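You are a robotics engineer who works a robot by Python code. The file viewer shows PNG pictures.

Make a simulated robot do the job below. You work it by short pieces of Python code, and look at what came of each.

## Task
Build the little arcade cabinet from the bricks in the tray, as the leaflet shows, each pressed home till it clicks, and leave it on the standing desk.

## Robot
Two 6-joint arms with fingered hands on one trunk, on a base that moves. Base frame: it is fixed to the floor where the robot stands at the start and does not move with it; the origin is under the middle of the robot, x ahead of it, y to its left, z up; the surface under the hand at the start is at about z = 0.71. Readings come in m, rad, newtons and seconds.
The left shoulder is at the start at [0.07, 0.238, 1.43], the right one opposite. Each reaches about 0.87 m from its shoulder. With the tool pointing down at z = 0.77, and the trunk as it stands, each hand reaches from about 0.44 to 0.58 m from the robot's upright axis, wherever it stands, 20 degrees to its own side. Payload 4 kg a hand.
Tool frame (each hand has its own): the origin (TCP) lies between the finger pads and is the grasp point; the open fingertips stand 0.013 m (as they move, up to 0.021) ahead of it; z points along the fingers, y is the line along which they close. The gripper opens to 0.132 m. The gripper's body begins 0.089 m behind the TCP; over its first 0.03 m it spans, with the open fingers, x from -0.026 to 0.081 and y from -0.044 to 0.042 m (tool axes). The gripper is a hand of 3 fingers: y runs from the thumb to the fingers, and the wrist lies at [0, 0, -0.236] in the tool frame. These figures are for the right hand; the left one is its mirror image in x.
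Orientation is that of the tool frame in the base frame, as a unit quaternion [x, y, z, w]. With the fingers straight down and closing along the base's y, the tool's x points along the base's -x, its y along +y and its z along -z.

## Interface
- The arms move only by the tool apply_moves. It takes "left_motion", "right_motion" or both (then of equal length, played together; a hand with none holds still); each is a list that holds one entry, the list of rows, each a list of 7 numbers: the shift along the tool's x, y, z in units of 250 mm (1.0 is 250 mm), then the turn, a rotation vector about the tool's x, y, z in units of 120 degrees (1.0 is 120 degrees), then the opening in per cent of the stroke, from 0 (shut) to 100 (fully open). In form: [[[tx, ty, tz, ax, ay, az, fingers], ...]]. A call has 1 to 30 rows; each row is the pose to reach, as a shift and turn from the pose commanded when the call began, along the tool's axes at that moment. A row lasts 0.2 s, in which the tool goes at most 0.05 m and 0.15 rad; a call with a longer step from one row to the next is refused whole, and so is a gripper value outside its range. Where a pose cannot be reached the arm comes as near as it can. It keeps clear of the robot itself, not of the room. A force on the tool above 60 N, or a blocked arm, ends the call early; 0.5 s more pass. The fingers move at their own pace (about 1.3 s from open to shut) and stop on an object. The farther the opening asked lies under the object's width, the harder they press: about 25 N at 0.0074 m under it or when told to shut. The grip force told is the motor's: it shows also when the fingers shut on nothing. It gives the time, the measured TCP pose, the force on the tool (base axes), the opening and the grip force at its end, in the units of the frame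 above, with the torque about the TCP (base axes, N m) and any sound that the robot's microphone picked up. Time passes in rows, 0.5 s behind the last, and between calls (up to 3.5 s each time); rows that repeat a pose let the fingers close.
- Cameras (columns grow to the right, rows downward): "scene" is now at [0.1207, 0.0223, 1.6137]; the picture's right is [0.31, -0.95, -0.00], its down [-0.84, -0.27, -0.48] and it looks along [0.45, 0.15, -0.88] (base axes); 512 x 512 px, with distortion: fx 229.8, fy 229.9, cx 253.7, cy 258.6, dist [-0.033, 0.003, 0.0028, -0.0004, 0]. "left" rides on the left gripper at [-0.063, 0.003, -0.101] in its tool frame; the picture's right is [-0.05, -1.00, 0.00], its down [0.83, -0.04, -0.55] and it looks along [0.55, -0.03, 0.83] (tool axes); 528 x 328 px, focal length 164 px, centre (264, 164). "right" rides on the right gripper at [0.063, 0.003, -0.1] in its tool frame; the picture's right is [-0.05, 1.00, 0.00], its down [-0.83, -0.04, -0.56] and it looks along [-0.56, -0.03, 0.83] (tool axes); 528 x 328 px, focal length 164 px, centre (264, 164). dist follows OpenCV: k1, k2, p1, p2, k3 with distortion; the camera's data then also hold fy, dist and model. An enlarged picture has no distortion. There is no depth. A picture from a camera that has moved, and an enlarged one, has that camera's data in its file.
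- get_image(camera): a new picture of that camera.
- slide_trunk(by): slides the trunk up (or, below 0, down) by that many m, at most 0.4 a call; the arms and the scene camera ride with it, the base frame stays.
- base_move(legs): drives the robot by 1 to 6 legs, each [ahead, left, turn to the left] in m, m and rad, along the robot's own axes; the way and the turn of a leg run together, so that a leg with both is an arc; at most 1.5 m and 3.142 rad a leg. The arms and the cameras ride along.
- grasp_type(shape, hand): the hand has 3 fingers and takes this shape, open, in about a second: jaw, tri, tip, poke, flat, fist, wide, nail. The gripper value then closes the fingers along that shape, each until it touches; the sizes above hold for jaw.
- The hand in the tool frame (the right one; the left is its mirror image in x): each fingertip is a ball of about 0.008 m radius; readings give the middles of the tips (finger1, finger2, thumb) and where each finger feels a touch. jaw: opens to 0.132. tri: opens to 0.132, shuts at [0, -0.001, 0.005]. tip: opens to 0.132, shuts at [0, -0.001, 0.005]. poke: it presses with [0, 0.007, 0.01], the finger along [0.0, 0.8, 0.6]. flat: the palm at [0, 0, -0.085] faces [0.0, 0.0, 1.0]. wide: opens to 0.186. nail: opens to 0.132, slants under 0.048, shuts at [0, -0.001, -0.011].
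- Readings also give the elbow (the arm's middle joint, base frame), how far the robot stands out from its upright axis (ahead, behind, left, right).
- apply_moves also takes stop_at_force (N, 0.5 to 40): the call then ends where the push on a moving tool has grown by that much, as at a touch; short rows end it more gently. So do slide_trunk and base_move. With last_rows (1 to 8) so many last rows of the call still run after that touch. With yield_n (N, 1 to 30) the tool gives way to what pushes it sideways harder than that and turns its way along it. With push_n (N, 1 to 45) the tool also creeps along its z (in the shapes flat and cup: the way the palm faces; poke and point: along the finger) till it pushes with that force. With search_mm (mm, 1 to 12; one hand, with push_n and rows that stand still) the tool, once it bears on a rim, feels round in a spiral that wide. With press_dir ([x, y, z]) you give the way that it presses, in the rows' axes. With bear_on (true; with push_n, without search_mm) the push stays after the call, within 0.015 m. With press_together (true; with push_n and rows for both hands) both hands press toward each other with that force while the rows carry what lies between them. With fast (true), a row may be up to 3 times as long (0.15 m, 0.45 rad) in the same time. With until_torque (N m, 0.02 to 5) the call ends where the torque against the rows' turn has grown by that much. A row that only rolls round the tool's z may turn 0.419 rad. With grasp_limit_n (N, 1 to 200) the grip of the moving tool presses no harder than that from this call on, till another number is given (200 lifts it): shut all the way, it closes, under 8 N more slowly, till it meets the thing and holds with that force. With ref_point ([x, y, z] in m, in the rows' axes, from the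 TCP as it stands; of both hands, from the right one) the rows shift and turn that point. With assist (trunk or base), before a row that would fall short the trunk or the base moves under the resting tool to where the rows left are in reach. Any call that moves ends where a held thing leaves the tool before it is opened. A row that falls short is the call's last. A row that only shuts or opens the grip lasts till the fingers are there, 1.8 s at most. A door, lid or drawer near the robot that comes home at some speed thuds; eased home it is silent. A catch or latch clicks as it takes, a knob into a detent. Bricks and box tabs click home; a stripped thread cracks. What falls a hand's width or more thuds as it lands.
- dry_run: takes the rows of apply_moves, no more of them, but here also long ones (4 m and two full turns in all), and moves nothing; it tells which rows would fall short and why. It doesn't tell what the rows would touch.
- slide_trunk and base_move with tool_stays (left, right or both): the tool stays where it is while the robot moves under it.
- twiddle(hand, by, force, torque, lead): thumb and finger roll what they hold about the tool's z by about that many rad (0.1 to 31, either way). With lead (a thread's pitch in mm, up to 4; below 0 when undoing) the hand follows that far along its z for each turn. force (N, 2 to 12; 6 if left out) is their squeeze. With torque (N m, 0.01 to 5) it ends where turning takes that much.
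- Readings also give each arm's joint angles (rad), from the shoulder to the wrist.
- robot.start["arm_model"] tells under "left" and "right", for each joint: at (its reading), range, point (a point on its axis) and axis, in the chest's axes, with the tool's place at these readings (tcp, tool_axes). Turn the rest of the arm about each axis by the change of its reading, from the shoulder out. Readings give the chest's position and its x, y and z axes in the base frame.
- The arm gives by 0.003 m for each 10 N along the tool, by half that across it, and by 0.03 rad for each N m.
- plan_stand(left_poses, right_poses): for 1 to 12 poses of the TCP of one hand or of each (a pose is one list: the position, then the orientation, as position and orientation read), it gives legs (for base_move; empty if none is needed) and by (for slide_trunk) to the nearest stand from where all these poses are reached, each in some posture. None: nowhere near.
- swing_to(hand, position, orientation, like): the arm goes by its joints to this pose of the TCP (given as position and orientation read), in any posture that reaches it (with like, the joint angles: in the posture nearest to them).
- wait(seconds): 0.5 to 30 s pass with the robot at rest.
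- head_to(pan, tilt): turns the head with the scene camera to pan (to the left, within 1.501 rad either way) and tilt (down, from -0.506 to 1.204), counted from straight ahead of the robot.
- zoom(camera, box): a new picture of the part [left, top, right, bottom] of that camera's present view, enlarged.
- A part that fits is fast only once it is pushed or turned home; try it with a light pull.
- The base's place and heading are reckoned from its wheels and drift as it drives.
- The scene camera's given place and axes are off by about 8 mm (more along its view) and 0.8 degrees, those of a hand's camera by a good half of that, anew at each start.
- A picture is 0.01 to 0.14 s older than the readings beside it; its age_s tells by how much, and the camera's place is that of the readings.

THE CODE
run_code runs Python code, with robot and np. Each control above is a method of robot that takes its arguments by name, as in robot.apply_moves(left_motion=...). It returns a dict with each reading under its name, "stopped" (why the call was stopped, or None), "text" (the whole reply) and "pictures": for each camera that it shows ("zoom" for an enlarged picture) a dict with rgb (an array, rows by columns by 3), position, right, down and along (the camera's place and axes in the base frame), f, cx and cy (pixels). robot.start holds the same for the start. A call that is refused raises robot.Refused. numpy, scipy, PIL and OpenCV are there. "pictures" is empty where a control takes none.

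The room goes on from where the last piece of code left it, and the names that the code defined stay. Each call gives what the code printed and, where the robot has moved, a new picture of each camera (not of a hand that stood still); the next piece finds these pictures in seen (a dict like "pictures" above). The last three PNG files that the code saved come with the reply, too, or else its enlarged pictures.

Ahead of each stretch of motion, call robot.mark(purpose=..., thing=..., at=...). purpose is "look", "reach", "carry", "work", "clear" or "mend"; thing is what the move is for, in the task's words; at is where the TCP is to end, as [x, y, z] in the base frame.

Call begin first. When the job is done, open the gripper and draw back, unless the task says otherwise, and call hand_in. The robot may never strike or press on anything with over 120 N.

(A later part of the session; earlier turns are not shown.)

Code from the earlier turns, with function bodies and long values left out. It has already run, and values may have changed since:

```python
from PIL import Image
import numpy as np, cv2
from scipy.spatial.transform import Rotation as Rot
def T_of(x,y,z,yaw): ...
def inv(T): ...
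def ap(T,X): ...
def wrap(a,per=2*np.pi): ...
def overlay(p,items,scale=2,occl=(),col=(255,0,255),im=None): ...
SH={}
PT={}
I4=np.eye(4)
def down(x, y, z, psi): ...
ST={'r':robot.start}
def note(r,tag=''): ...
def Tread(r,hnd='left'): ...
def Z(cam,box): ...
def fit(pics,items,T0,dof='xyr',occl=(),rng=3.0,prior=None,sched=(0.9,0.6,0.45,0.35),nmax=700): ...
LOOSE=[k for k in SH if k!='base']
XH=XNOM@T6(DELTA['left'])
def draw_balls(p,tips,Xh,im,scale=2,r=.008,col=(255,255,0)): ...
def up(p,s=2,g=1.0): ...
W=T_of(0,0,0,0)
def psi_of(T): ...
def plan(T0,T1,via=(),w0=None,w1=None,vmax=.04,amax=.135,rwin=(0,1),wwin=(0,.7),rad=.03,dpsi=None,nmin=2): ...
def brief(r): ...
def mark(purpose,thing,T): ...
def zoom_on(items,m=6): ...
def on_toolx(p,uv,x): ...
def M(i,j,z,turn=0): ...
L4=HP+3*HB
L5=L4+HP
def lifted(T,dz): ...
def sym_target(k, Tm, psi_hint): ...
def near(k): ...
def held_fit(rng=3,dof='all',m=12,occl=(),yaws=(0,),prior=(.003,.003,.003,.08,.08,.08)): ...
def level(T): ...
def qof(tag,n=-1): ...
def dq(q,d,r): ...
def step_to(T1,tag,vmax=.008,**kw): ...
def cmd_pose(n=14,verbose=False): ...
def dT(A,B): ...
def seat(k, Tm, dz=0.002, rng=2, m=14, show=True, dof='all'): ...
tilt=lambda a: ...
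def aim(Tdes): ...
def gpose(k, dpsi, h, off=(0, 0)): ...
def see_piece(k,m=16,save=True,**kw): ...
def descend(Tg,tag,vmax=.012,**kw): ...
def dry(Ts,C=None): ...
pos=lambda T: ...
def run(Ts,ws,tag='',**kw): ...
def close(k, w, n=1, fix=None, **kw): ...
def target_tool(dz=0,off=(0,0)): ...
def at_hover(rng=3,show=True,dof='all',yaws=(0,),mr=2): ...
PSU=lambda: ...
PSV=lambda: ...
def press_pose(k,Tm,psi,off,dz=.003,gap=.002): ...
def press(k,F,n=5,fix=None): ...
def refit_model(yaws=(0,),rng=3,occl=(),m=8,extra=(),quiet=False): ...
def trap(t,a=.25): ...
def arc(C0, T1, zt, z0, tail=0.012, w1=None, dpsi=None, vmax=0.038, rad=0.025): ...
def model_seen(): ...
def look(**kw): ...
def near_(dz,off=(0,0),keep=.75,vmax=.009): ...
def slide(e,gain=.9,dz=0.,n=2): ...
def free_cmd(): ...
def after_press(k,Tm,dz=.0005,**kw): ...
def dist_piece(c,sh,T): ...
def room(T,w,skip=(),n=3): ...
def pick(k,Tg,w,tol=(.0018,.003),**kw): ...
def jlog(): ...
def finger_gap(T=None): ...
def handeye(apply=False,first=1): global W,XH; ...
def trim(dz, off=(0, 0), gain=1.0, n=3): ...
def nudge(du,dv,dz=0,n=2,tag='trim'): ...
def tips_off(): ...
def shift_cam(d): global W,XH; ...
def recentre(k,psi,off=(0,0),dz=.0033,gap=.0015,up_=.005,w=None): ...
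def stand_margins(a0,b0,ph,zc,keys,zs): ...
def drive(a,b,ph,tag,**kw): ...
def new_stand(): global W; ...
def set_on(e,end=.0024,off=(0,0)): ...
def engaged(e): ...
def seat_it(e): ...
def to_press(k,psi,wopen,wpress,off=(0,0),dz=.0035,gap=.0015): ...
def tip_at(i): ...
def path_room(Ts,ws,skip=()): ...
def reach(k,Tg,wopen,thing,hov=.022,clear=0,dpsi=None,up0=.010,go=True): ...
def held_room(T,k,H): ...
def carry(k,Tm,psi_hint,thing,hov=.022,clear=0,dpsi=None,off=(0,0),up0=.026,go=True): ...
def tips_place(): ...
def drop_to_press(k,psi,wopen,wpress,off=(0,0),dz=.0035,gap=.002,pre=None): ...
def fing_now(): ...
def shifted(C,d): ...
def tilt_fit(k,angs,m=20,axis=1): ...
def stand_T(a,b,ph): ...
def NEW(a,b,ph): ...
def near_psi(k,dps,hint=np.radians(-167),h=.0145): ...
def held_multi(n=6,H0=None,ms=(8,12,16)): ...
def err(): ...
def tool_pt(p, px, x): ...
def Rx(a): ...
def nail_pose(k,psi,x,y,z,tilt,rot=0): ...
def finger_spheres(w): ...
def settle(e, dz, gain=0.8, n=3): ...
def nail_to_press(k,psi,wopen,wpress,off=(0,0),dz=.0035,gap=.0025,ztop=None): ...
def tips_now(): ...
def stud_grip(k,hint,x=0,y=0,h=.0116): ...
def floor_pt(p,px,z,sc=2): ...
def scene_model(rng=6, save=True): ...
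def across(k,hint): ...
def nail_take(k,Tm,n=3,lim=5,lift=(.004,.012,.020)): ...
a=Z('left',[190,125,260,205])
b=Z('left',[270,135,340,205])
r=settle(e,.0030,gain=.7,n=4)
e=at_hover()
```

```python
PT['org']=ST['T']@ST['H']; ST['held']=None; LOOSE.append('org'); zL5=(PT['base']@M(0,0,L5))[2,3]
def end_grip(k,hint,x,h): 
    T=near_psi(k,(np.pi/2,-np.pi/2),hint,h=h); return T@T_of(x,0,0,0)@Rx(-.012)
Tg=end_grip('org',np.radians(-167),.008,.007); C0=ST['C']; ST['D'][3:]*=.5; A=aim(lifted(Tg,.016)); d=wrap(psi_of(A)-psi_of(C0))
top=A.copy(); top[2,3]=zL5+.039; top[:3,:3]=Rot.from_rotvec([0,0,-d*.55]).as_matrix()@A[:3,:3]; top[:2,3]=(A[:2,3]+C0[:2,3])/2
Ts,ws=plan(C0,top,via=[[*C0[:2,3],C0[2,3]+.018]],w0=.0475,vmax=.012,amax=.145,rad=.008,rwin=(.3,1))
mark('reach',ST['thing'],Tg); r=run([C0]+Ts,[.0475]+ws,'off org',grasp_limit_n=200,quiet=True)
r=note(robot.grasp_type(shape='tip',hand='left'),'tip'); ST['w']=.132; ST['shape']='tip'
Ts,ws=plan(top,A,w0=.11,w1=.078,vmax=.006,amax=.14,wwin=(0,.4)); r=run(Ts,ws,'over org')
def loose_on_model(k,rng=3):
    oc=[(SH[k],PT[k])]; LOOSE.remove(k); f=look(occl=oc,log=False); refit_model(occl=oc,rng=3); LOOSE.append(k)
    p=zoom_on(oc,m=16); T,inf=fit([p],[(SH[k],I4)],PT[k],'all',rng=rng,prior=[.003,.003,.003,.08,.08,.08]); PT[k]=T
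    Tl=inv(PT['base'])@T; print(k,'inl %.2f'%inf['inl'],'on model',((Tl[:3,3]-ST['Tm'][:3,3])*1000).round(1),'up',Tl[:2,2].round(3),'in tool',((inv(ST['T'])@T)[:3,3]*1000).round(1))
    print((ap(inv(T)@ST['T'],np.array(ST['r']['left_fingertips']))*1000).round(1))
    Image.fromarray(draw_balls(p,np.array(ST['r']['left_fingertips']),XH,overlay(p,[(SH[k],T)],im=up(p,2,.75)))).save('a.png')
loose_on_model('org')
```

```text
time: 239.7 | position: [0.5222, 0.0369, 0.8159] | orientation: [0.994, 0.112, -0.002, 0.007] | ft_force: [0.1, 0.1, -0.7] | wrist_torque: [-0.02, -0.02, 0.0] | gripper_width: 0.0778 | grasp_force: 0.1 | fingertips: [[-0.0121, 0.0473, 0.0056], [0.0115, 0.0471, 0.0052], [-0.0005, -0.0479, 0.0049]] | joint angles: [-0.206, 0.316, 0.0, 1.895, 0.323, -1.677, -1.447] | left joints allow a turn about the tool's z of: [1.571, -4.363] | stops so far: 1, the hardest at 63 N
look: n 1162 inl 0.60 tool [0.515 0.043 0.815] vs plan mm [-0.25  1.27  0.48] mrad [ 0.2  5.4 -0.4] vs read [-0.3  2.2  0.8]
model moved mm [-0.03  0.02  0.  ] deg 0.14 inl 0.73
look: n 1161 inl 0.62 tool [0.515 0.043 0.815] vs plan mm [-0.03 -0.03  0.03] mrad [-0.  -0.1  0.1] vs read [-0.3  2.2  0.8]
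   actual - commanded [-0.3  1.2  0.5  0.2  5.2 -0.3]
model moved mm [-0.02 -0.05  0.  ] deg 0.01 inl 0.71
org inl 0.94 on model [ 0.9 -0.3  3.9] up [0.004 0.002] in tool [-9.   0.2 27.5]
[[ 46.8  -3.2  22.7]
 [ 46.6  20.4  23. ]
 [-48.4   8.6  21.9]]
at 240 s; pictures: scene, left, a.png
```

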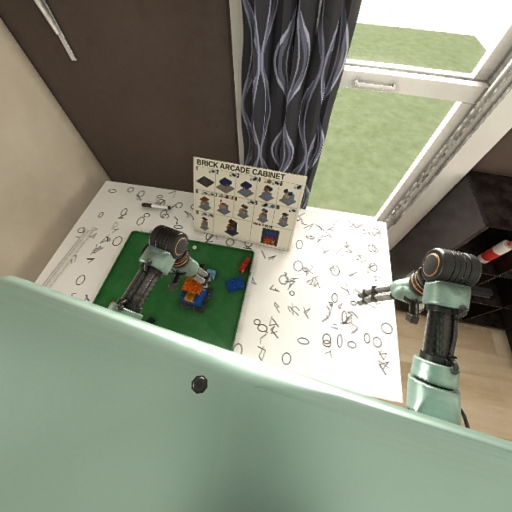

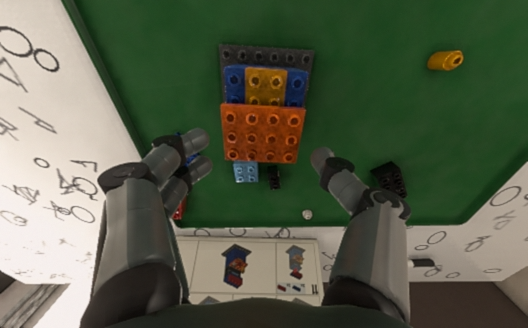

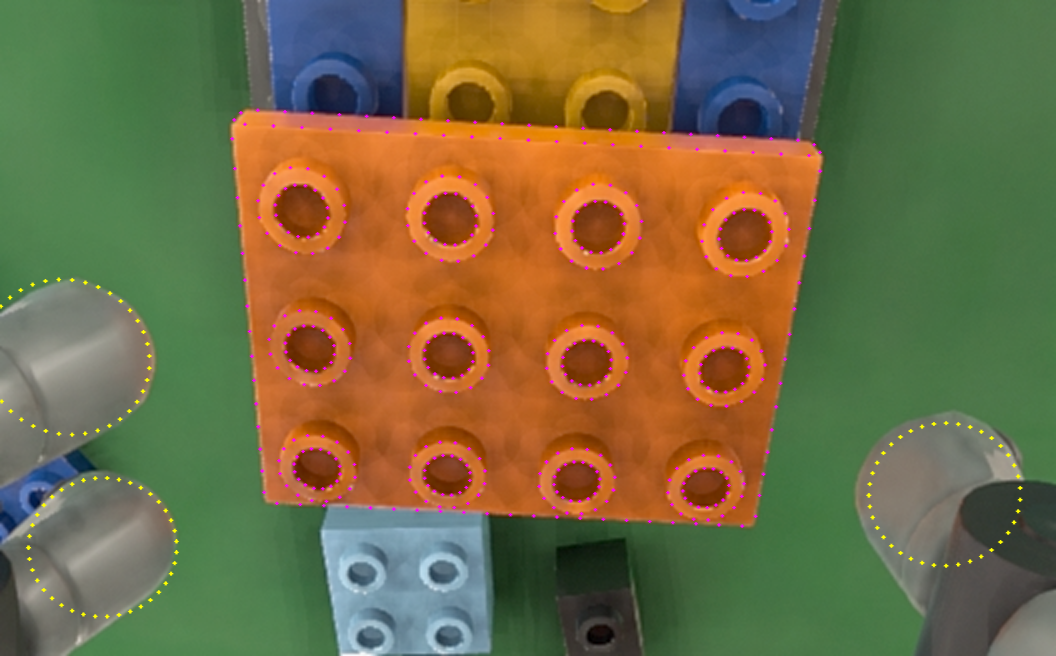

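```python
Tg=end_grip('org',np.radians(-167),.0068,.0074); r=descend(Tg,'down org',vmax=.007); loose_on_model('org')
```

```text
time: 240.8 | position: [0.5192, 0.0353, 0.8017] | orientation: [0.994, 0.113, 0.002, 0.005] | ft_force: [0.4, 0.0, -0.4] | wrist_torque: [-0.01, 0.0, -0.05] | gripper_width: 0.0778 | grasp_force: 0.1 | fingertips: [[-0.0121, 0.0473, 0.0056], [0.0115, 0.0471, 0.0052], [-0.0005, -0.0479, 0.0049]] | joint angles: [-0.218, 0.298, 0.0, 1.864, 0.302, -1.628, -1.461] | left joints allow a turn about the tool's z of: [1.396, -4.363] | stops so far: 1, the hardest at 63 N
look: n 1084 inl 0.63 tool [0.513 0.042 0.8  ] vs plan mm [-0.46  0.95  1.45] mrad [ 2.5  2.5 -0.2] vs read [-0.7  2.6  0.5]
model moved mm [-0.02 -0.03  0.  ] deg -0.03 inl 0.73
look: n 1090 inl 0.63 tool [0.513 0.042 0.8  ] vs plan mm [-0.02 -0.02  0.01] mrad [ 0.1 -0.1 -0.1] vs read [-0.7  2.5  0.5]
   actual - commanded [-0.5  0.9  1.5  2.6  2.5 -0.3]
model moved mm [-0.01 -0.02  0.  ] deg -0.01 inl 0.72
org inl 0.94 on model [ 0.9 -0.2  3.9] up [ 0.004 -0.   ] in tool [-6.6 -0.4 13.1]
[[ 47.5  -5.6   8.2]
 [ 47.3  18.    8.6]
 [-47.7   6.1   7.5]]
at 241 s; pictures: scene, left, a.png
```

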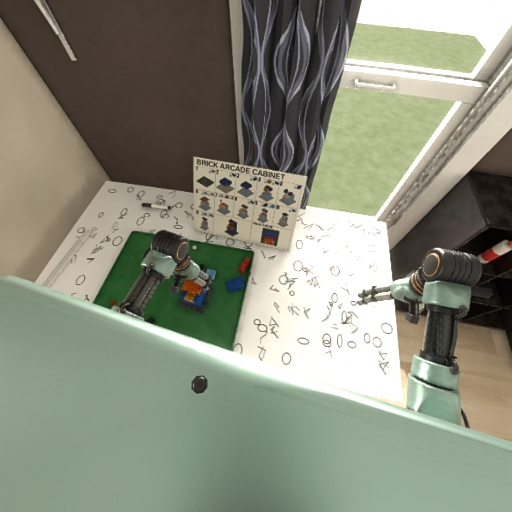

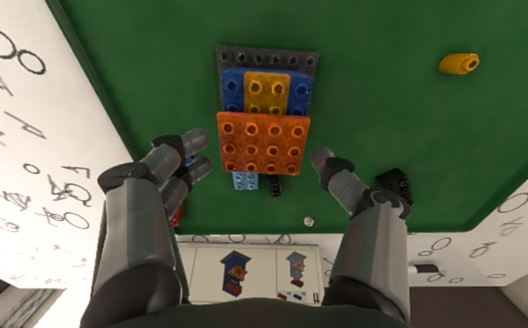

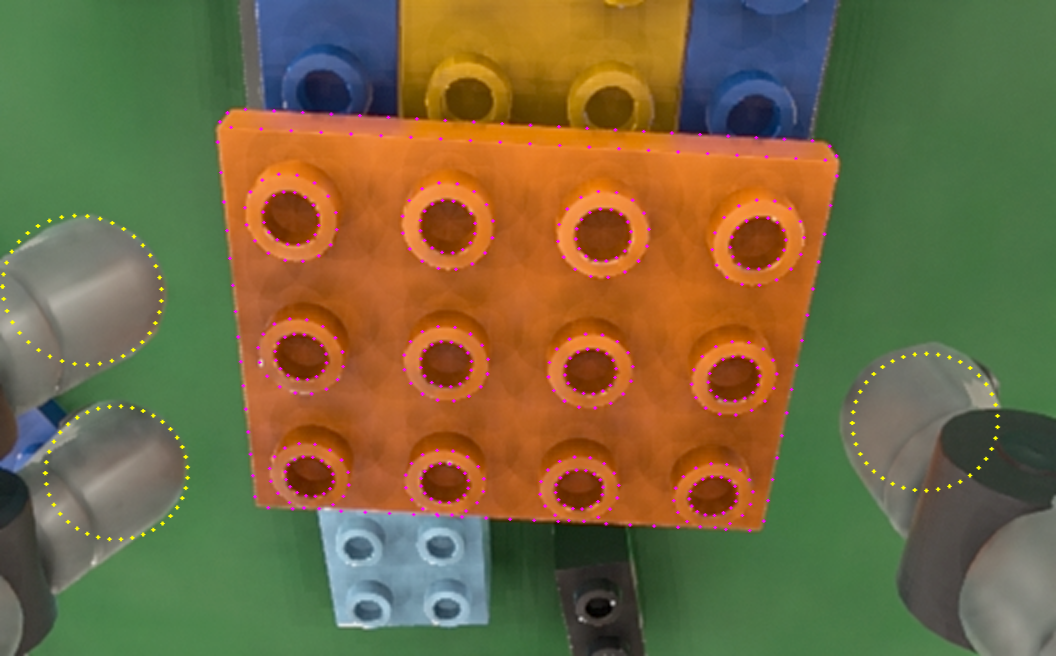

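```python
C1=lifted(ST['C'],-.0011); r=run([C1,C1],[ST['w']]*2,'sink org',quiet=True); ST['T']=lifted(W@Tread(r),0); 
oc=[(SH['org'],PT['org'])]; LOOSE.remove('org'); f=look(occl=oc,log=False); LOOSE.append('org'); print(((inv(ST['T'])@PT['org'])[:3,3]*1000).round(1))
r=close('org',.044); print((ap(inv(ST['H']),np.array(r['left_fingertips']))*1000).round(1))
```

```text
look: n 1092 inl 0.64 tool [0.513 0.042 0.799] vs plan mm [-0.17  2.16  0.22] mrad [ 1.  -0.9 -0.5] vs read [-0.1  1.6 -0.4]
model moved mm [ 0.01 -0.03  0.  ] deg 0.00 inl 0.74
   actual - commanded [-0.5  0.9  1.8  3.4  1.9 -0.6]
[-6.5 -0.4 12.3]
time: 242.5 | position: [0.5197, 0.0346, 0.8068] | orientation: [0.994, 0.112, 0.003, 0.006] | ft_force: [0.2, 0.1, 11.8] | mean force: [-0.14, 0.37, 3.9] | wrist_torque: [-0.04, 0.11, 0.03] | gripper_width: 0.0465 | grasp_force: 16.7 | fingertips: [[-0.0124, 0.0297, 0.0038], [0.0127, 0.03, 0.0044], [-0.0002, -0.0293, 0.0032]] | touch: [[-0.0087, 0.0301, 0.012], [0.0107, 0.0282, 0.0101], [0.0022, -0.0314, 0.0106]] | joint angles: [-0.215, 0.3, 0.0, 1.871, 0.305, -1.637, -1.459] | left joints allow a turn about the tool's z of: [1.396, -4.363] | stops so far: 1, the hardest at 63 N
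look: n 1153 inl 0.63 tool [0.514 0.042 0.804] vs plan mm [ 1.1  -0.45  4.93] mrad [-0.8 -2.4 -0.9] vs read [-0.3  2.  -0. ]
model moved mm [-0.01 -0.02  0.  ] deg 0.01 inl 0.67
   actual - commanded [ 0.6  0.4  6.7  2.6 -0.5 -1.5]
held org in tool mm [-8.13 -1.35 17.16] change [-0.56 -0.19  0.01] mrad [  2.   0. -11.] up [ 0.001 -0.006] inl 0.89 sd [0.02 0.04 0.07 1.88 2.8  1.09]
[[ 30.8  -4.7  13.9]
 [ 31.4  20.4  13.4]
 [-28.1   8.2  13.5]]
at 243 s; pictures: scene, left, a.png
```

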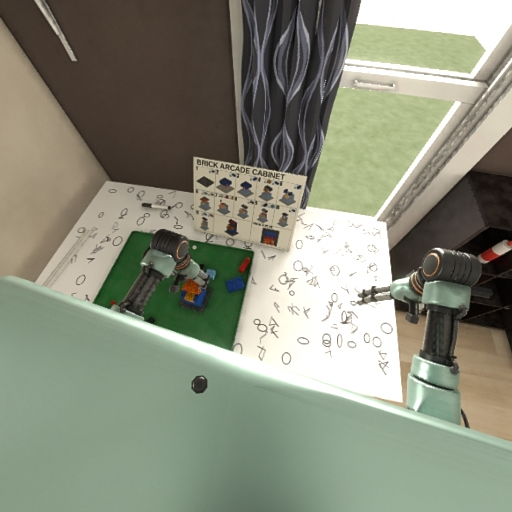

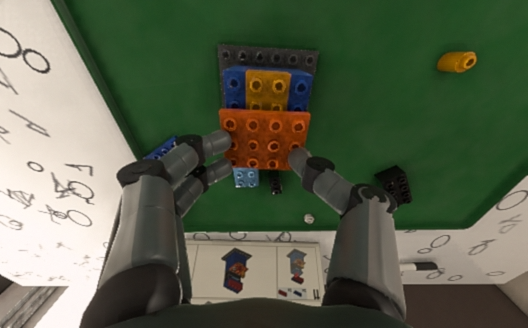

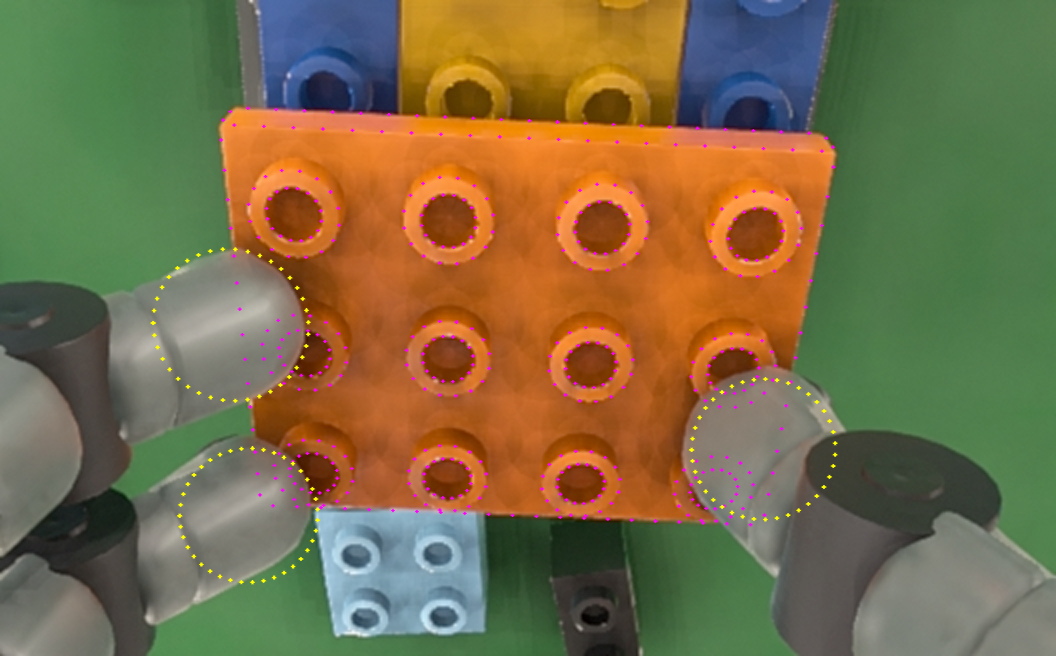

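```python
PT['org']=ST['T']@ST['H']; ST['held']=None; LOOSE.append('org'); C0=ST['C']
Ts=[lifted(C0,z) for z in (.004,.009,.013,.013,.009,.004,.001,0,0)]; ws=[.044,.044,.044,.076,.076,.076,.076,.076,.076][:len(Ts)]
Ts=Ts[:-1]; ws=ws[:-1]; mark('mend',ST['thing'],lifted(ST['T'],-.005)); r=run(Ts,ws,'off org'); ST['T']=W@Tread(r); ST['T'][:3,3]+=[0,.002,0]; loose_on_model('org')
```

```text
time: 245.1 | position: [0.5193, 0.0365, 0.7989] | orientation: [0.994, 0.112, 0.002, 0.005] | ft_force: [-0.2, 0.3, 0.0] | wrist_torque: [-0.02, 0.02, 0.03] | gripper_width: 0.0756 | grasp_force: 0.1 | fingertips: [[-0.0121, 0.0449, 0.0058], [0.012, 0.0465, 0.0053], [-0.0001, -0.0465, 0.0032]] | joint angles: [-0.22, 0.297, 0.0, 1.855, 0.3, -1.62, -1.464] | left joints allow a turn about the tool's z of: [1.396, -4.363] | stops so far: 1, the hardest at 63 N
look: n 1059 inl 0.64 tool [0.512 0.042 0.797] vs plan mm [-0.08 -0.06  1.07] mrad [ 0.5 -0.4  2.1] vs read [-0.4  1.8  0. ]
model moved mm [-0.01 -0.04  0.  ] deg -0.01 inl 0.70
   actual - commanded [-0.8  1.3 -0.2  3.   2.4 -0.1]
model moved mm [0.02 0.03 0.  ] deg 0.02 inl 0.70
org inl 0.96 on model [-2.8 -3.2  3.9] up [-0.001  0.   ] in tool [-9.3 -3.6 10.3]
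[[ 48.4  -3.4   4.9]
 [ 50.3  20.7   5.5]
 [-42.9   9.8   6.7]]
at 245 s; pictures: scene, left, a.png
```

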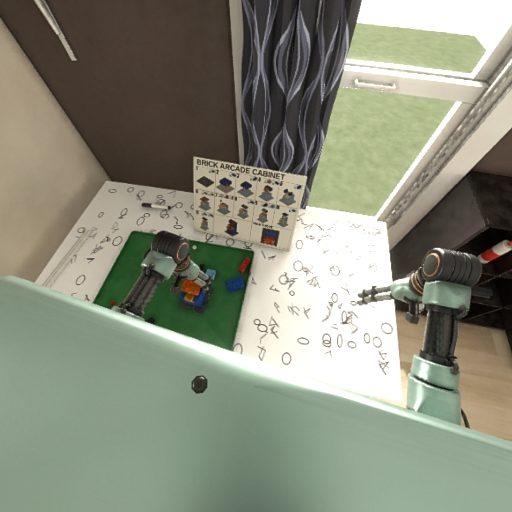

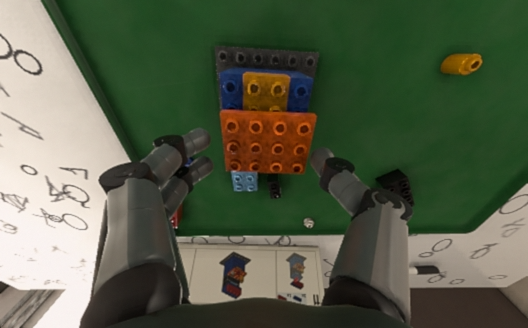

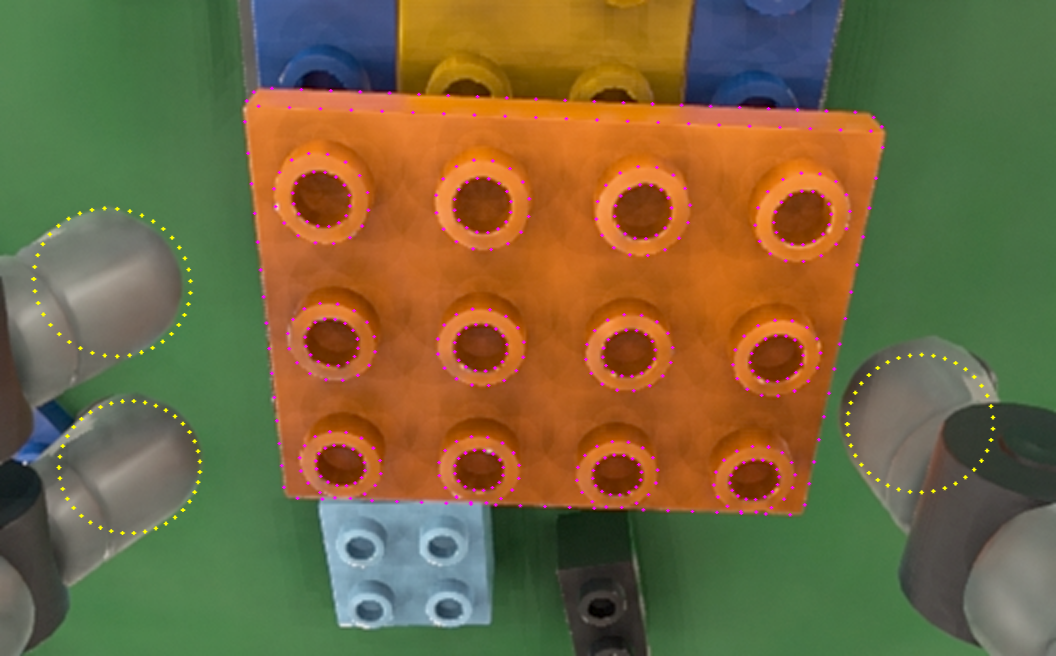

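```python
Tg=down(*PT['org'][:2,3],PT['org'][2,3]+.0120,psi_of(near_psi('org',(np.pi/2,-np.pi/2),np.radians(-167))))@T_of(.0068,0,0,0)@Rx(-.012)
Ts,ws=plan(ST['C'],aim(Tg),vmax=.003); r=run(Ts,ws,'centre org',quiet=True); loose_on_model('org')
```

```text
look: n 1035 inl 0.65 tool [0.509 0.046 0.8  ] vs plan mm [-0.52  2.11  0.53] mrad [ 6.1  0.2 -4.9] vs read [1.1 1.6 0.3]
model moved mm [-0.02  0.02  0.  ] deg 0.03 inl 0.66
look: n 1038 inl 0.65 tool [0.509 0.046 0.8  ] vs plan mm [-0.02  0.01  0.  ] mrad [-0.  -0.1  0. ] vs read [1.1 1.6 0.3]
   actual - commanded [-0.5  2.1  0.5  6.1  0.1 -4.9]
model moved mm [-0.02  0.    0.  ] deg -0.01 inl 0.66
org inl 0.94 on model [-2.8 -3.2  3.9] up [-0.002 -0.   ] in tool [-7.3  0.6 12.7]
[[ 44.2  -5.1   7.2]
 [ 45.9  19.    7.8]
 [-47.1   7.4   9.1]]
at 246 s; pictures: scene, left, a.png
```

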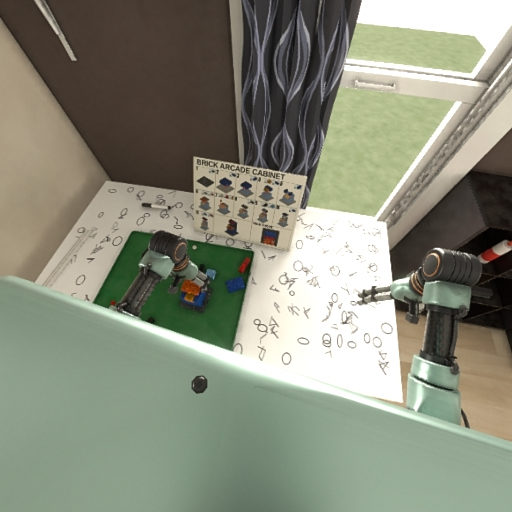

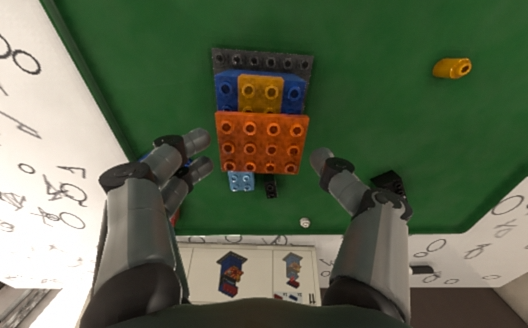

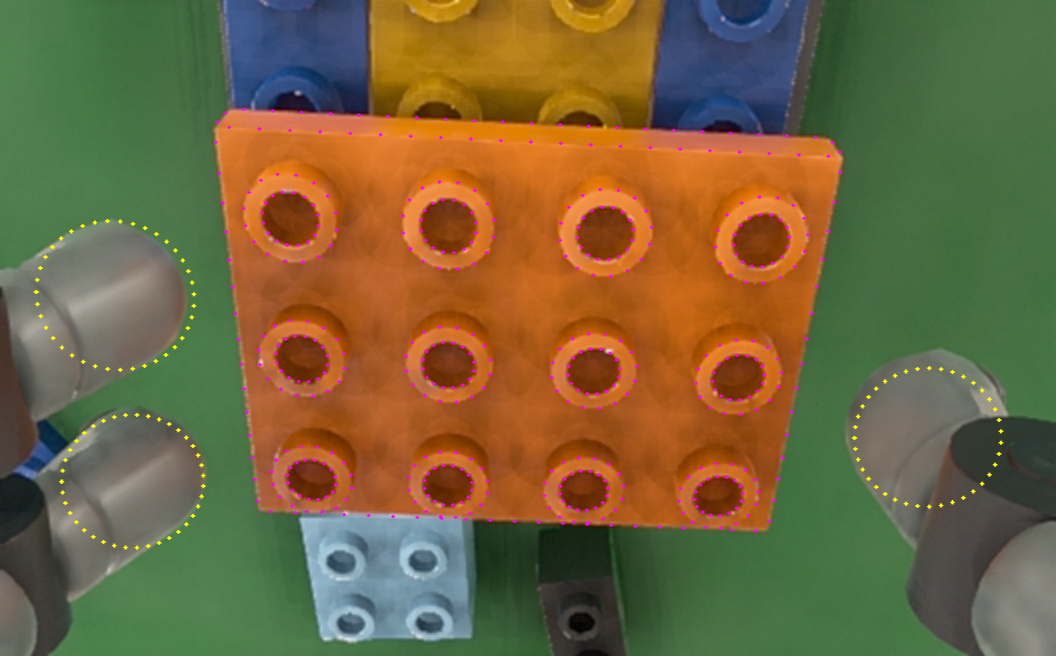

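```python
C1=lifted(ST['C'],-.0008)@Rx(-.005); r=run([C1,C1],[ST['w']]*2,'sink org',quiet=True); ST['T']=lifted(W@Tread(r),0); ST['T'][:3,3]+=[0,.002,0]
oc=[(SH['org'],PT['org'])]; LOOSE.remove('org'); f=look(occl=oc,log=False); LOOSE.append('org'); print(((inv(ST['T'])@PT['org'])[:3,3]*1000).round(1))
r=close('org',.044,n=2,grasp_limit_n=2.5); print((ap(inv(ST['H']),np.array(r['left_fingertips']))*1000).round(1))
```

```text
look: n 1010 inl 0.65 tool [0.51  0.046 0.799] vs plan mm [0.53 0.29 0.5 ] mrad [ 2.1 -1.9  1.9] vs read [-0.   1.8  0.2]
model moved mm [-0.01  0.    0.  ] deg 0.00 inl 0.68
   actual - commanded [-0.2  2.2  0.5  2.3 -1.8  4.6]
[-7.6  0.4 11.8]
time: 247.5 | position: [0.5163, 0.0398, 0.8013] | orientation: [0.993, 0.121, 0.002, 0.01] | ft_force: [0.5, -0.3, 1.3] | mean force: [-0.09, -0.13, 0.29] | wrist_torque: [0.01, -0.01, -0.02] | gripper_width: 0.0605 | grasp_force: 2.2 | fingertips: [[-0.0127, 0.0397, 0.0051], [0.0118, 0.0387, 0.0059], [-0.0005, -0.0382, 0.0055]] | touch: [[-0.0125, 0.0317, 0.0074], [0.0121, 0.032, 0.007], [-0.0002, -0.0319, 0.0059]] | joint angles: [-0.227, 0.323, 0.0, 1.862, 0.333, -1.614, -1.438] | left joints allow a turn about the tool's z of: [1.571, -4.363] | stops so far: 1, the hardest at 63 N
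look: n 1039 inl 0.65 tool [0.51  0.046 0.799] vs plan mm [ 0.32 -0.12  0.29] mrad [ 0.8 -0.2 -0.9] vs read [0.1 1.8 0.1]
model moved mm [-0.   -0.01  0.  ] deg 0.01 inl 0.68
   actual - commanded [ 0.1  2.1  0.8  3.1 -2.   3.7]
held org in tool mm [-7.88  0.11 12.12] change [ 0.02 -0.13  0.01] mrad [ 2.  0. -3.] up [-0. -0.] inl 0.92 sd [0.01 0.03 0.06 1.72 1.9  0.85]
[[ 39.5  -4.9   7.7]
 [ 38.5  19.6   7. ]
 [-38.4   7.4   5.9]]
at 247 s; pictures: scene, left, a.png
```

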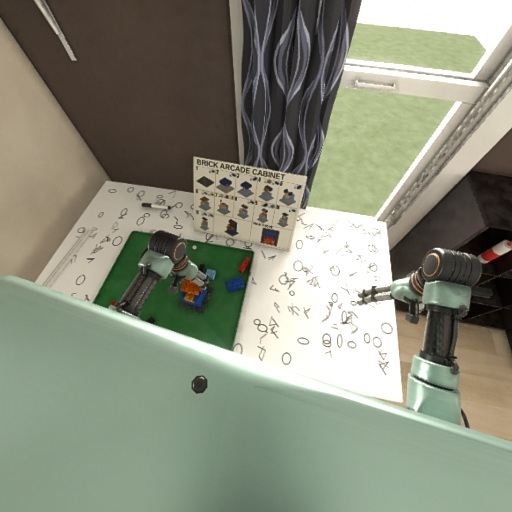

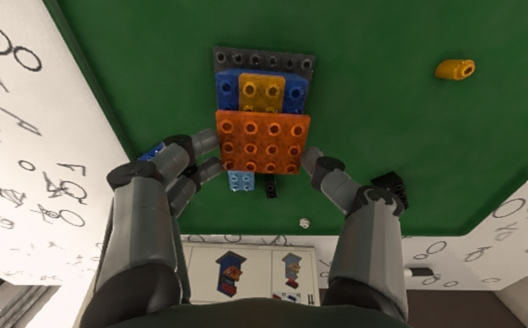

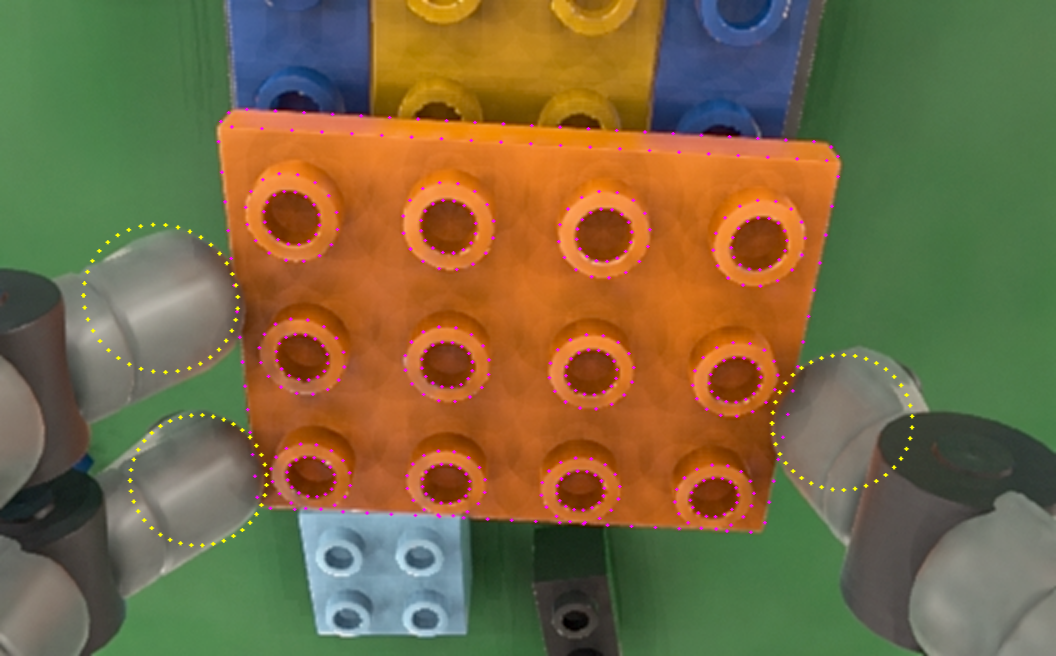

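```python
ST['Tm']=sym_target('org',M(2.5,1,L4),PSU()-np.pi); C0=ST['C']; mark('carry',ST['thing'],target_tool(0))
r=run([lifted(C0,.002),lifted(C0,.0045)],[ST['w']]*2,'lift org'); e=at_hover(); print((ap(inv(ST['H']),np.array(r['left_fingertips']))*1000).round(1))
```

```text
time: 248.5 | position: [0.5168, 0.0386, 0.8054] | orientation: [0.993, 0.121, 0.002, 0.01] | ft_force: [-0.5, -0.3, -1.0] | wrist_torque: [0.0, -0.01, 0.0] | gripper_width: 0.0601 | grasp_force: 2.5 | fingertips: [[-0.0127, 0.0397, 0.0051], [0.0116, 0.0382, 0.0047], [-0.0005, -0.0382, 0.0055]] | touch: [[-0.0114, 0.0319, 0.0072], [0.0112, 0.0328, 0.0086], [-0.0004, -0.0324, 0.0073]] | joint angles: [-0.227, 0.326, 0.0, 1.876, 0.337, -1.627, -1.431] | left joints allow a turn about the tool's z of: [1.571, -4.363] | stops so far: 1, the hardest at 63 N
look: n 1051 inl 0.66 tool [0.51  0.046 0.804] vs plan mm [-0.07  1.57  0.66] mrad [ 2.6 -1.6  3.7] vs read [-0.6  2.4  0.5]
model moved mm [-0.02 -0.01  0.  ] deg -0.03 inl 0.68
look: n 1054 inl 0.67 tool [0.51  0.046 0.804] vs plan mm [-0.02  0.    0.  ] mrad [-0.  -0.1 -0.1] vs read [-0.6  2.4  0.5]
   actual - commanded [-0.1  1.6  0.7  2.6 -1.7  3.6]
held org in tool mm [-8.05  0.21 12.82] change [-0.17  0.11  0.7 ] mrad [ -7. -25.  -1.] up [0.022 0.013] inl 0.92 sd [0.01 0.03 0.06 1.62 1.8  0.84]
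model moved mm [-0.03 -0.02  0.  ] deg -0.02 inl 0.68
piece vs target (u,v,z): mm [-2.37 36.43 14.02] mrad [-25.  -7.  21.]
[[ 39.4  -4.9   8. ]
 [ 37.9  19.4   9.1]
 [-38.5   7.4   7.1]]
at 249 s; pictures: scene, left, a.png
```

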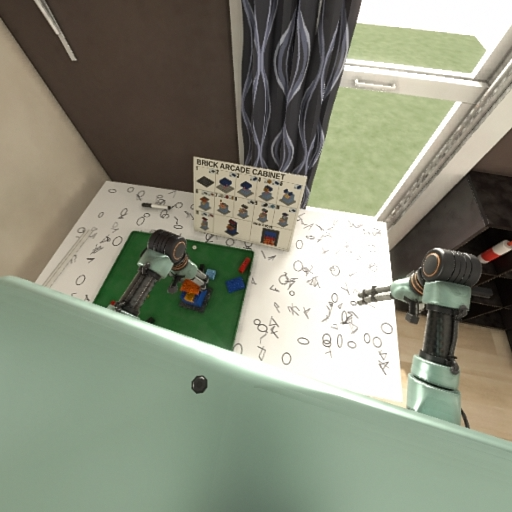

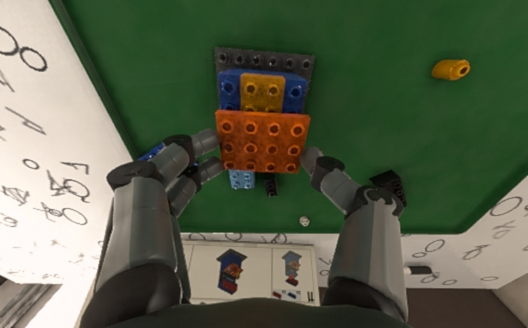

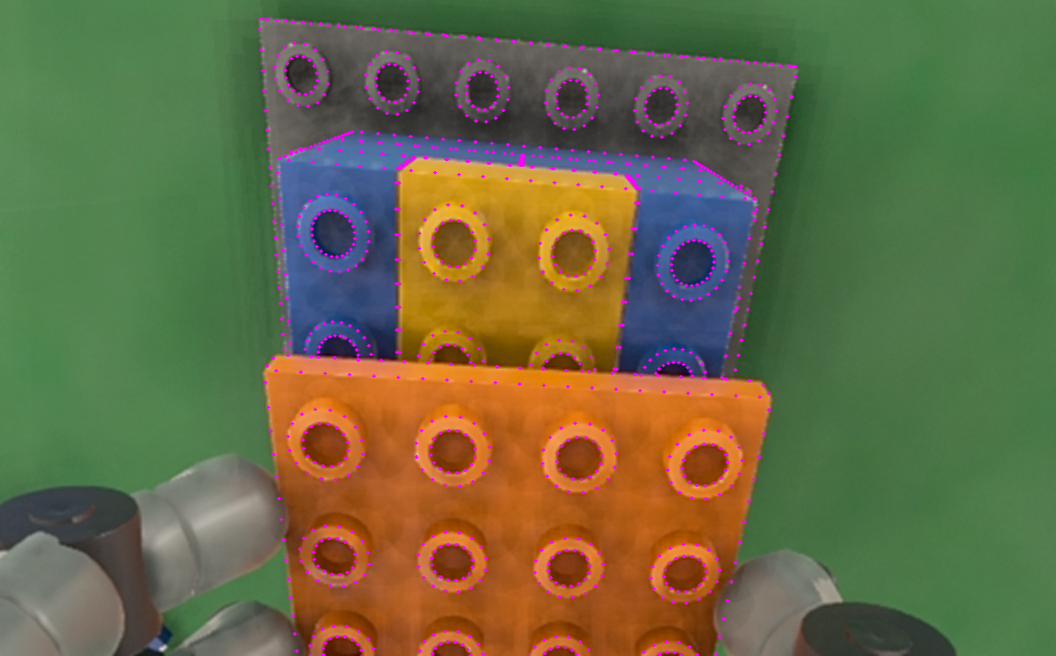

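```python
A=aim(target_tool(.0088,(0,-.0005))); C0=ST['C']; Ts,ws=plan(C0,A,via=[[*A[:2,3],C0[2,3]]],vmax=.009,rad=.005,rwin=(0,.7))
r=run(Ts,ws,'carry org'); e=at_hover(); print((ap(inv(ST['H']),np.array(r['left_fingertips']))*1000).round(1))
```

```text
time: 250.3 | position: [0.4797, 0.0291, 0.8008] | orientation: [0.994, 0.109, 0.012, 0.004] | ft_force: [-1.0, -0.4, -0.1] | wrist_torque: [0.0, -0.01, -0.02] | gripper_width: 0.0601 | grasp_force: 2.3 | fingertips: [[-0.0127, 0.0397, 0.0051], [0.0116, 0.0382, 0.0047], [-0.0005, -0.0382, 0.0055]] | touch: [[-0.0121, 0.0323, 0.0076], [0.0115, 0.0318, 0.008], [0.0, -0.0331, 0.0069]] | joint angles: [-0.368, 0.349, 0.0, 1.974, 0.33, -1.555, -1.419] | left joints allow a turn about the tool's z of: [1.571, -4.363] | stops so far: 1, the hardest at 63 N
look: n 855 inl 0.69 tool [0.473 0.035 0.799] vs plan mm [-1.24  1.78  0.62] mrad [4.3 1.1 1.8] vs read [-0.8  2.  -0.4]
model moved mm [-0.02  0.02  0.  ] deg 0.00 inl 0.71
   actual - commanded [-1.2  1.8  0.6  4.3  1.1  1.8]
held org in tool mm [-8.04  0.2  12.83] change [ 0.01 -0.01  0.02] mrad [-1. -0. -0.] up [ 0.003 -0.001] inl 0.94 sd [0.01 0.04 0.06 1.58 1.8  0.87]
model moved mm [-0.01  0.    0.  ] deg -0.01 inl 0.76
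piece vs target (u,v,z): mm [-0.49 -1.58  8.76] mrad [-2.  2. -1.]
[[ 39.4  -4.9   8. ]
 [ 37.9  19.4   9.1]
 [-38.5   7.4   7.1]]
at 250 s; pictures: scene, left, a.png
```

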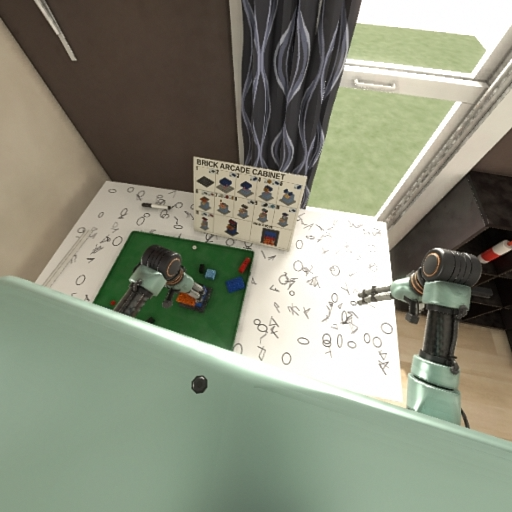

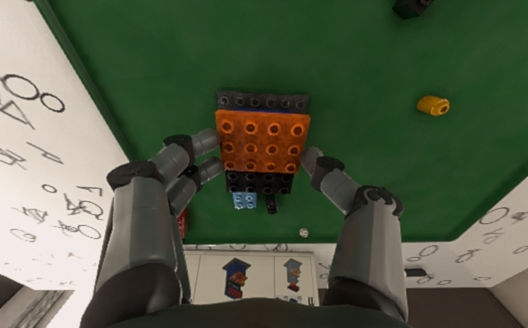

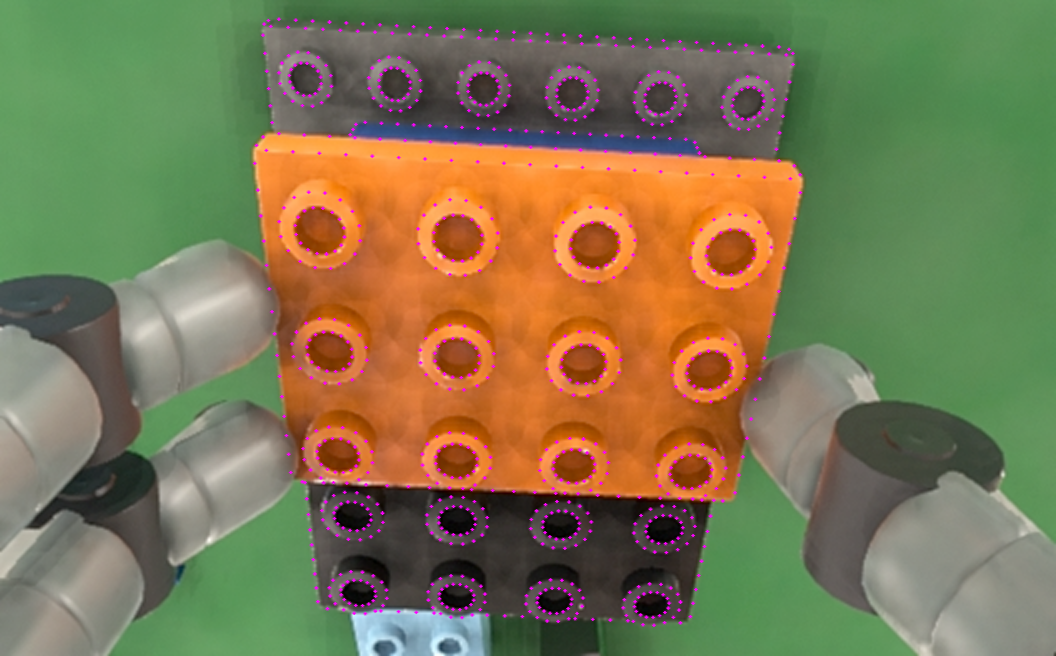

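```python
C0=ST['C']; Ts=[shifted(C0,d) for d in ((.0001,.0003,-.002),(.0003,.0008,-.0035),(.0004,.0013,-.0037))]
mark('work',ST['thing'],target_tool(0)); r=run(Ts,[ST['w']]*3,'set org',quiet=True); e=at_hover()
```

```text
look: n 845 inl 0.71 tool [0.474 0.034 0.795] vs plan mm [-1.36  1.18  0.86] mrad [3.7 2.3 2.3] vs read [-0.8  1.2 -0.4]
   actual - commanded [-1.4  1.2  0.9  3.7  2.3  2.3]
held org in tool mm [-8.06  0.22 12.83] change [-0.02  0.02 -0.  ] mrad [ 0. -0.  0.] up [ 0.004 -0.001] inl 0.94 sd [0.01 0.04 0.06 1.59 1.84 0.87]
model moved mm [ 0.02 -0.03  0.  ] deg -0.03 inl 0.78
piece vs target (u,v,z): mm [ 0.48 -0.57  5.31] mrad [-4.  2. -0.]
at 251 s; pictures: scene, left, a.png
```

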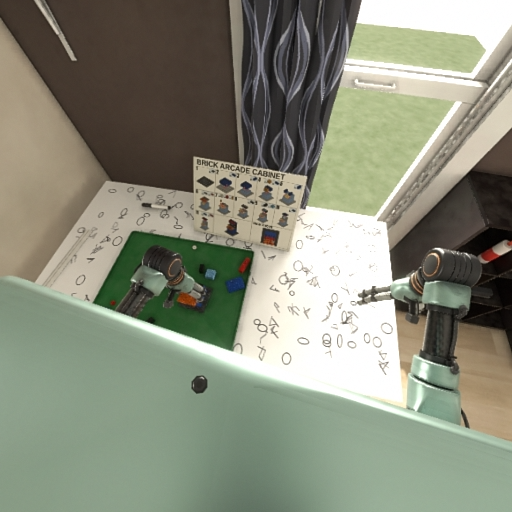

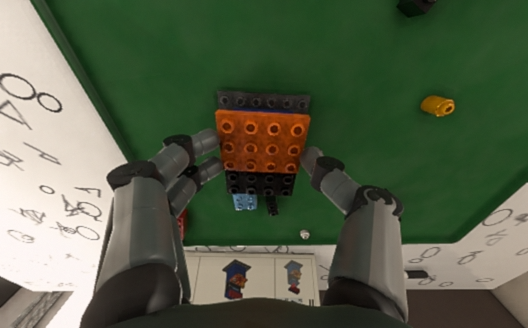

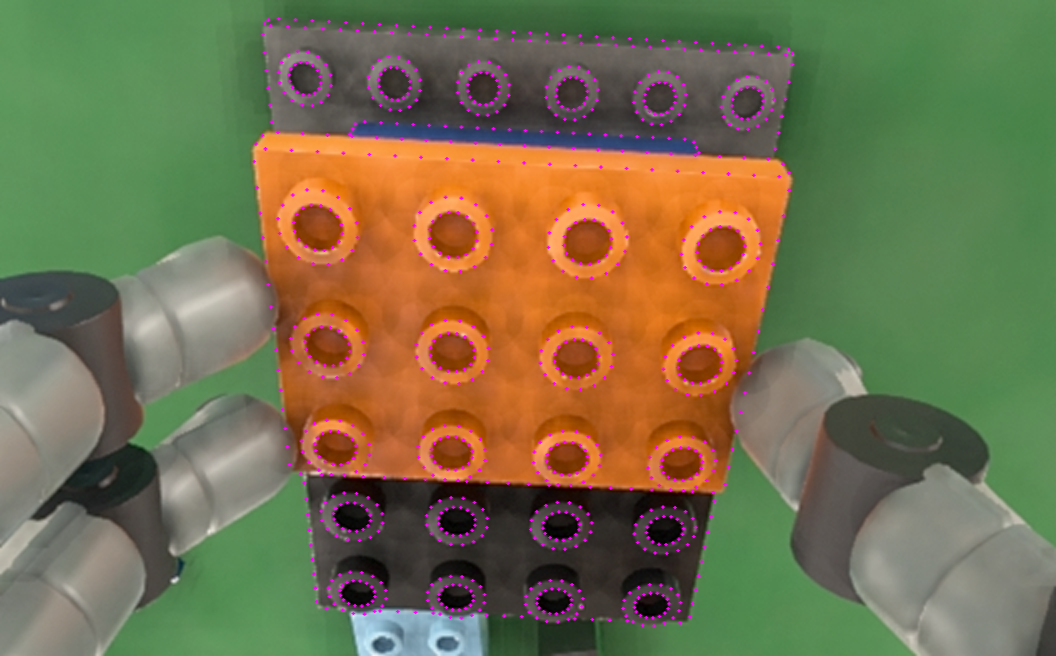

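```python
C0=ST['C']; Ts=[shifted(C0,d) for d in ((-.0005,.0006,-.0006),(-.0005,.0006,-.0021))]
r=run(Ts,[ST['w']]*2,'set org'); e=at_hover()
```

```text
time: 251.6 | position: [0.481, 0.0306, 0.7951] | orientation: [0.994, 0.109, 0.011, 0.004] | ft_force: [-0.1, -0.2, 0.1] | wrist_torque: [0.0, -0.02, 0.01] | gripper_width: 0.0599 | grasp_force: 2.4 | fingertips: [[-0.0127, 0.0397, 0.0051], [0.0116, 0.0382, 0.0047], [-0.0005, -0.0382, 0.0055]] | touch: [[-0.0118, 0.0312, 0.0074], [0.011, 0.0319, 0.0082], [0.0002, -0.0326, 0.007]] | joint angles: [-0.36, 0.339, 0.0, 1.951, 0.325, -1.546, -1.428] | left joints allow a turn about the tool's z of: [1.571, -4.363] | stops so far: 1, the hardest at 63 N
look: n 826 inl 0.66 tool [0.475 0.035 0.793] vs plan mm [-1.12  1.25  1.22] mrad [4.8 1.4 4.3] vs read [ 0.2  0.6 -0.2]
model moved mm [ 0.03 -0.    0.  ] deg -0.05 inl 0.73
look: n 837 inl 0.66 tool [0.475 0.035 0.793] vs plan mm [ 0.03 -0.   -0.01] mrad [ 0.3  0.2 -0.3] vs read [ 0.2  0.6 -0.2]
   actual - commanded [-1.1  1.3  1.2  5.1  1.5  4.1]
held org in tool mm [-8.14  0.31 12.76] change [-0.09  0.09 -0.07] mrad [-0. -1.  1.] up [ 0.005 -0.001] inl 0.95 sd [0.01 0.04 0.06 1.59 1.79 0.86]
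model moved mm [0.03 0.   0.  ] deg -0.06 inl 0.75
piece vs target (u,v,z): mm [0.09 0.17 3.63] mrad [-4.  2.  3.]
at 252 s; pictures: scene, a.png
```

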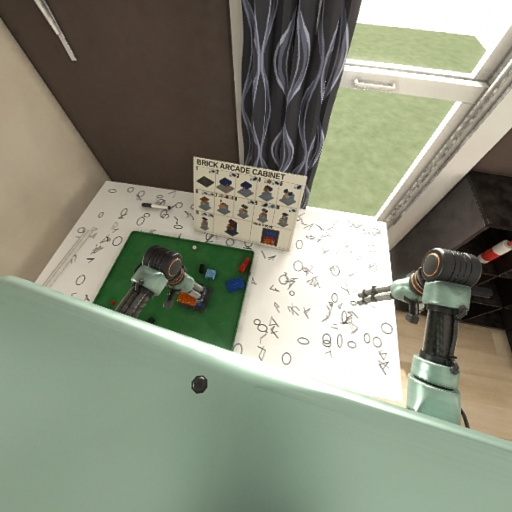

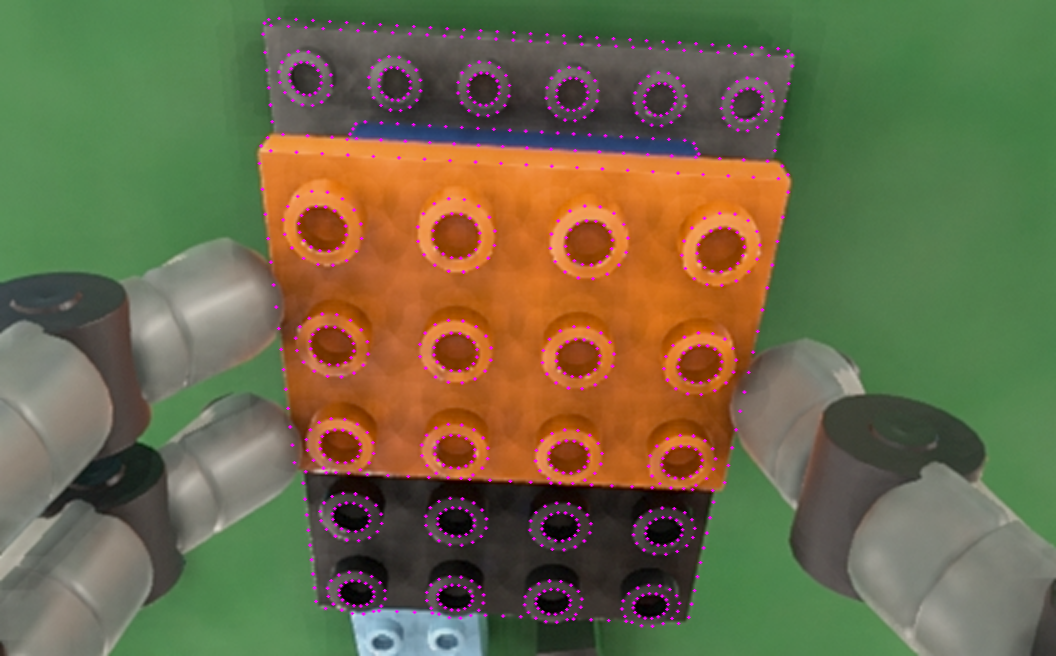

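```python
r=run([ST['C']],[.044],'climb org',grasp_limit_n=200); ST['T']=W@Tread(r); ST['T'][:3,3]+=[0,.0012,0]; ST['held']=None
T,e=after_press('org',ST['Tm'],dz=.003,rng=3)
```

```text
time: 252.3 | position: [0.4824, 0.0303, 0.7994] | orientation: [0.994, 0.109, 0.015, 0.003] | ft_force: [-0.2, 1.6, 10.0] | mean force: [0.18, -0.29, 3.09] | wrist_torque: [-0.03, -0.06, -0.03] | gripper_width: 0.0472 | grasp_force: 20.8 | fingertips: [[-0.0122, 0.0309, 0.0038], [0.0124, 0.03, 0.0031], [0.0001, -0.0285, 0.002]] | touch: [[-0.0112, 0.0306, 0.0121], [0.0099, 0.03, 0.013], [-0.0015, -0.0306, 0.0098]] | joint angles: [-0.358, 0.342, 0.0, 1.958, 0.325, -1.55, -1.426] | left joints allow a turn about the tool's z of: [1.571, -4.363] | stops so far: 1, the hardest at 63 N
look: n 791 inl 0.60 tool [0.476 0.034 0.796] vs plan mm [ 0.25 -1.39 -0.31] mrad [ 2.3 -0.2  9.5] vs read [ 0.  -0.1 -1.1]
model moved mm [0.   0.01 0.  ] deg 0.06 inl 0.73
look: n 788 inl 0.61 tool [0.476 0.034 0.796] vs plan mm [-0.    0.01  0.01] mrad [-0.4 -0.1  0.4] vs read [ 0.  -0.  -1.1]
   actual - commanded [-0.2  0.4  4.4  6.9 -2.   9.4]
model moved mm [0.   0.01 0.  ] deg 0.04 inl 0.71
org seat: mm [0.02 0.21 2.58] mrad [26.  8.  1.] inl 0.91 sd [0.02 0.04 0.08 1.93 2.9  1.2 ]
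tips in model frame, from the place: [[31.7, -3.3, 15.8], [30.6, 21.3, 17.3], [-27.8, 8.6, 17.6]]
at 252 s; pictures: scene, left, a.png
```

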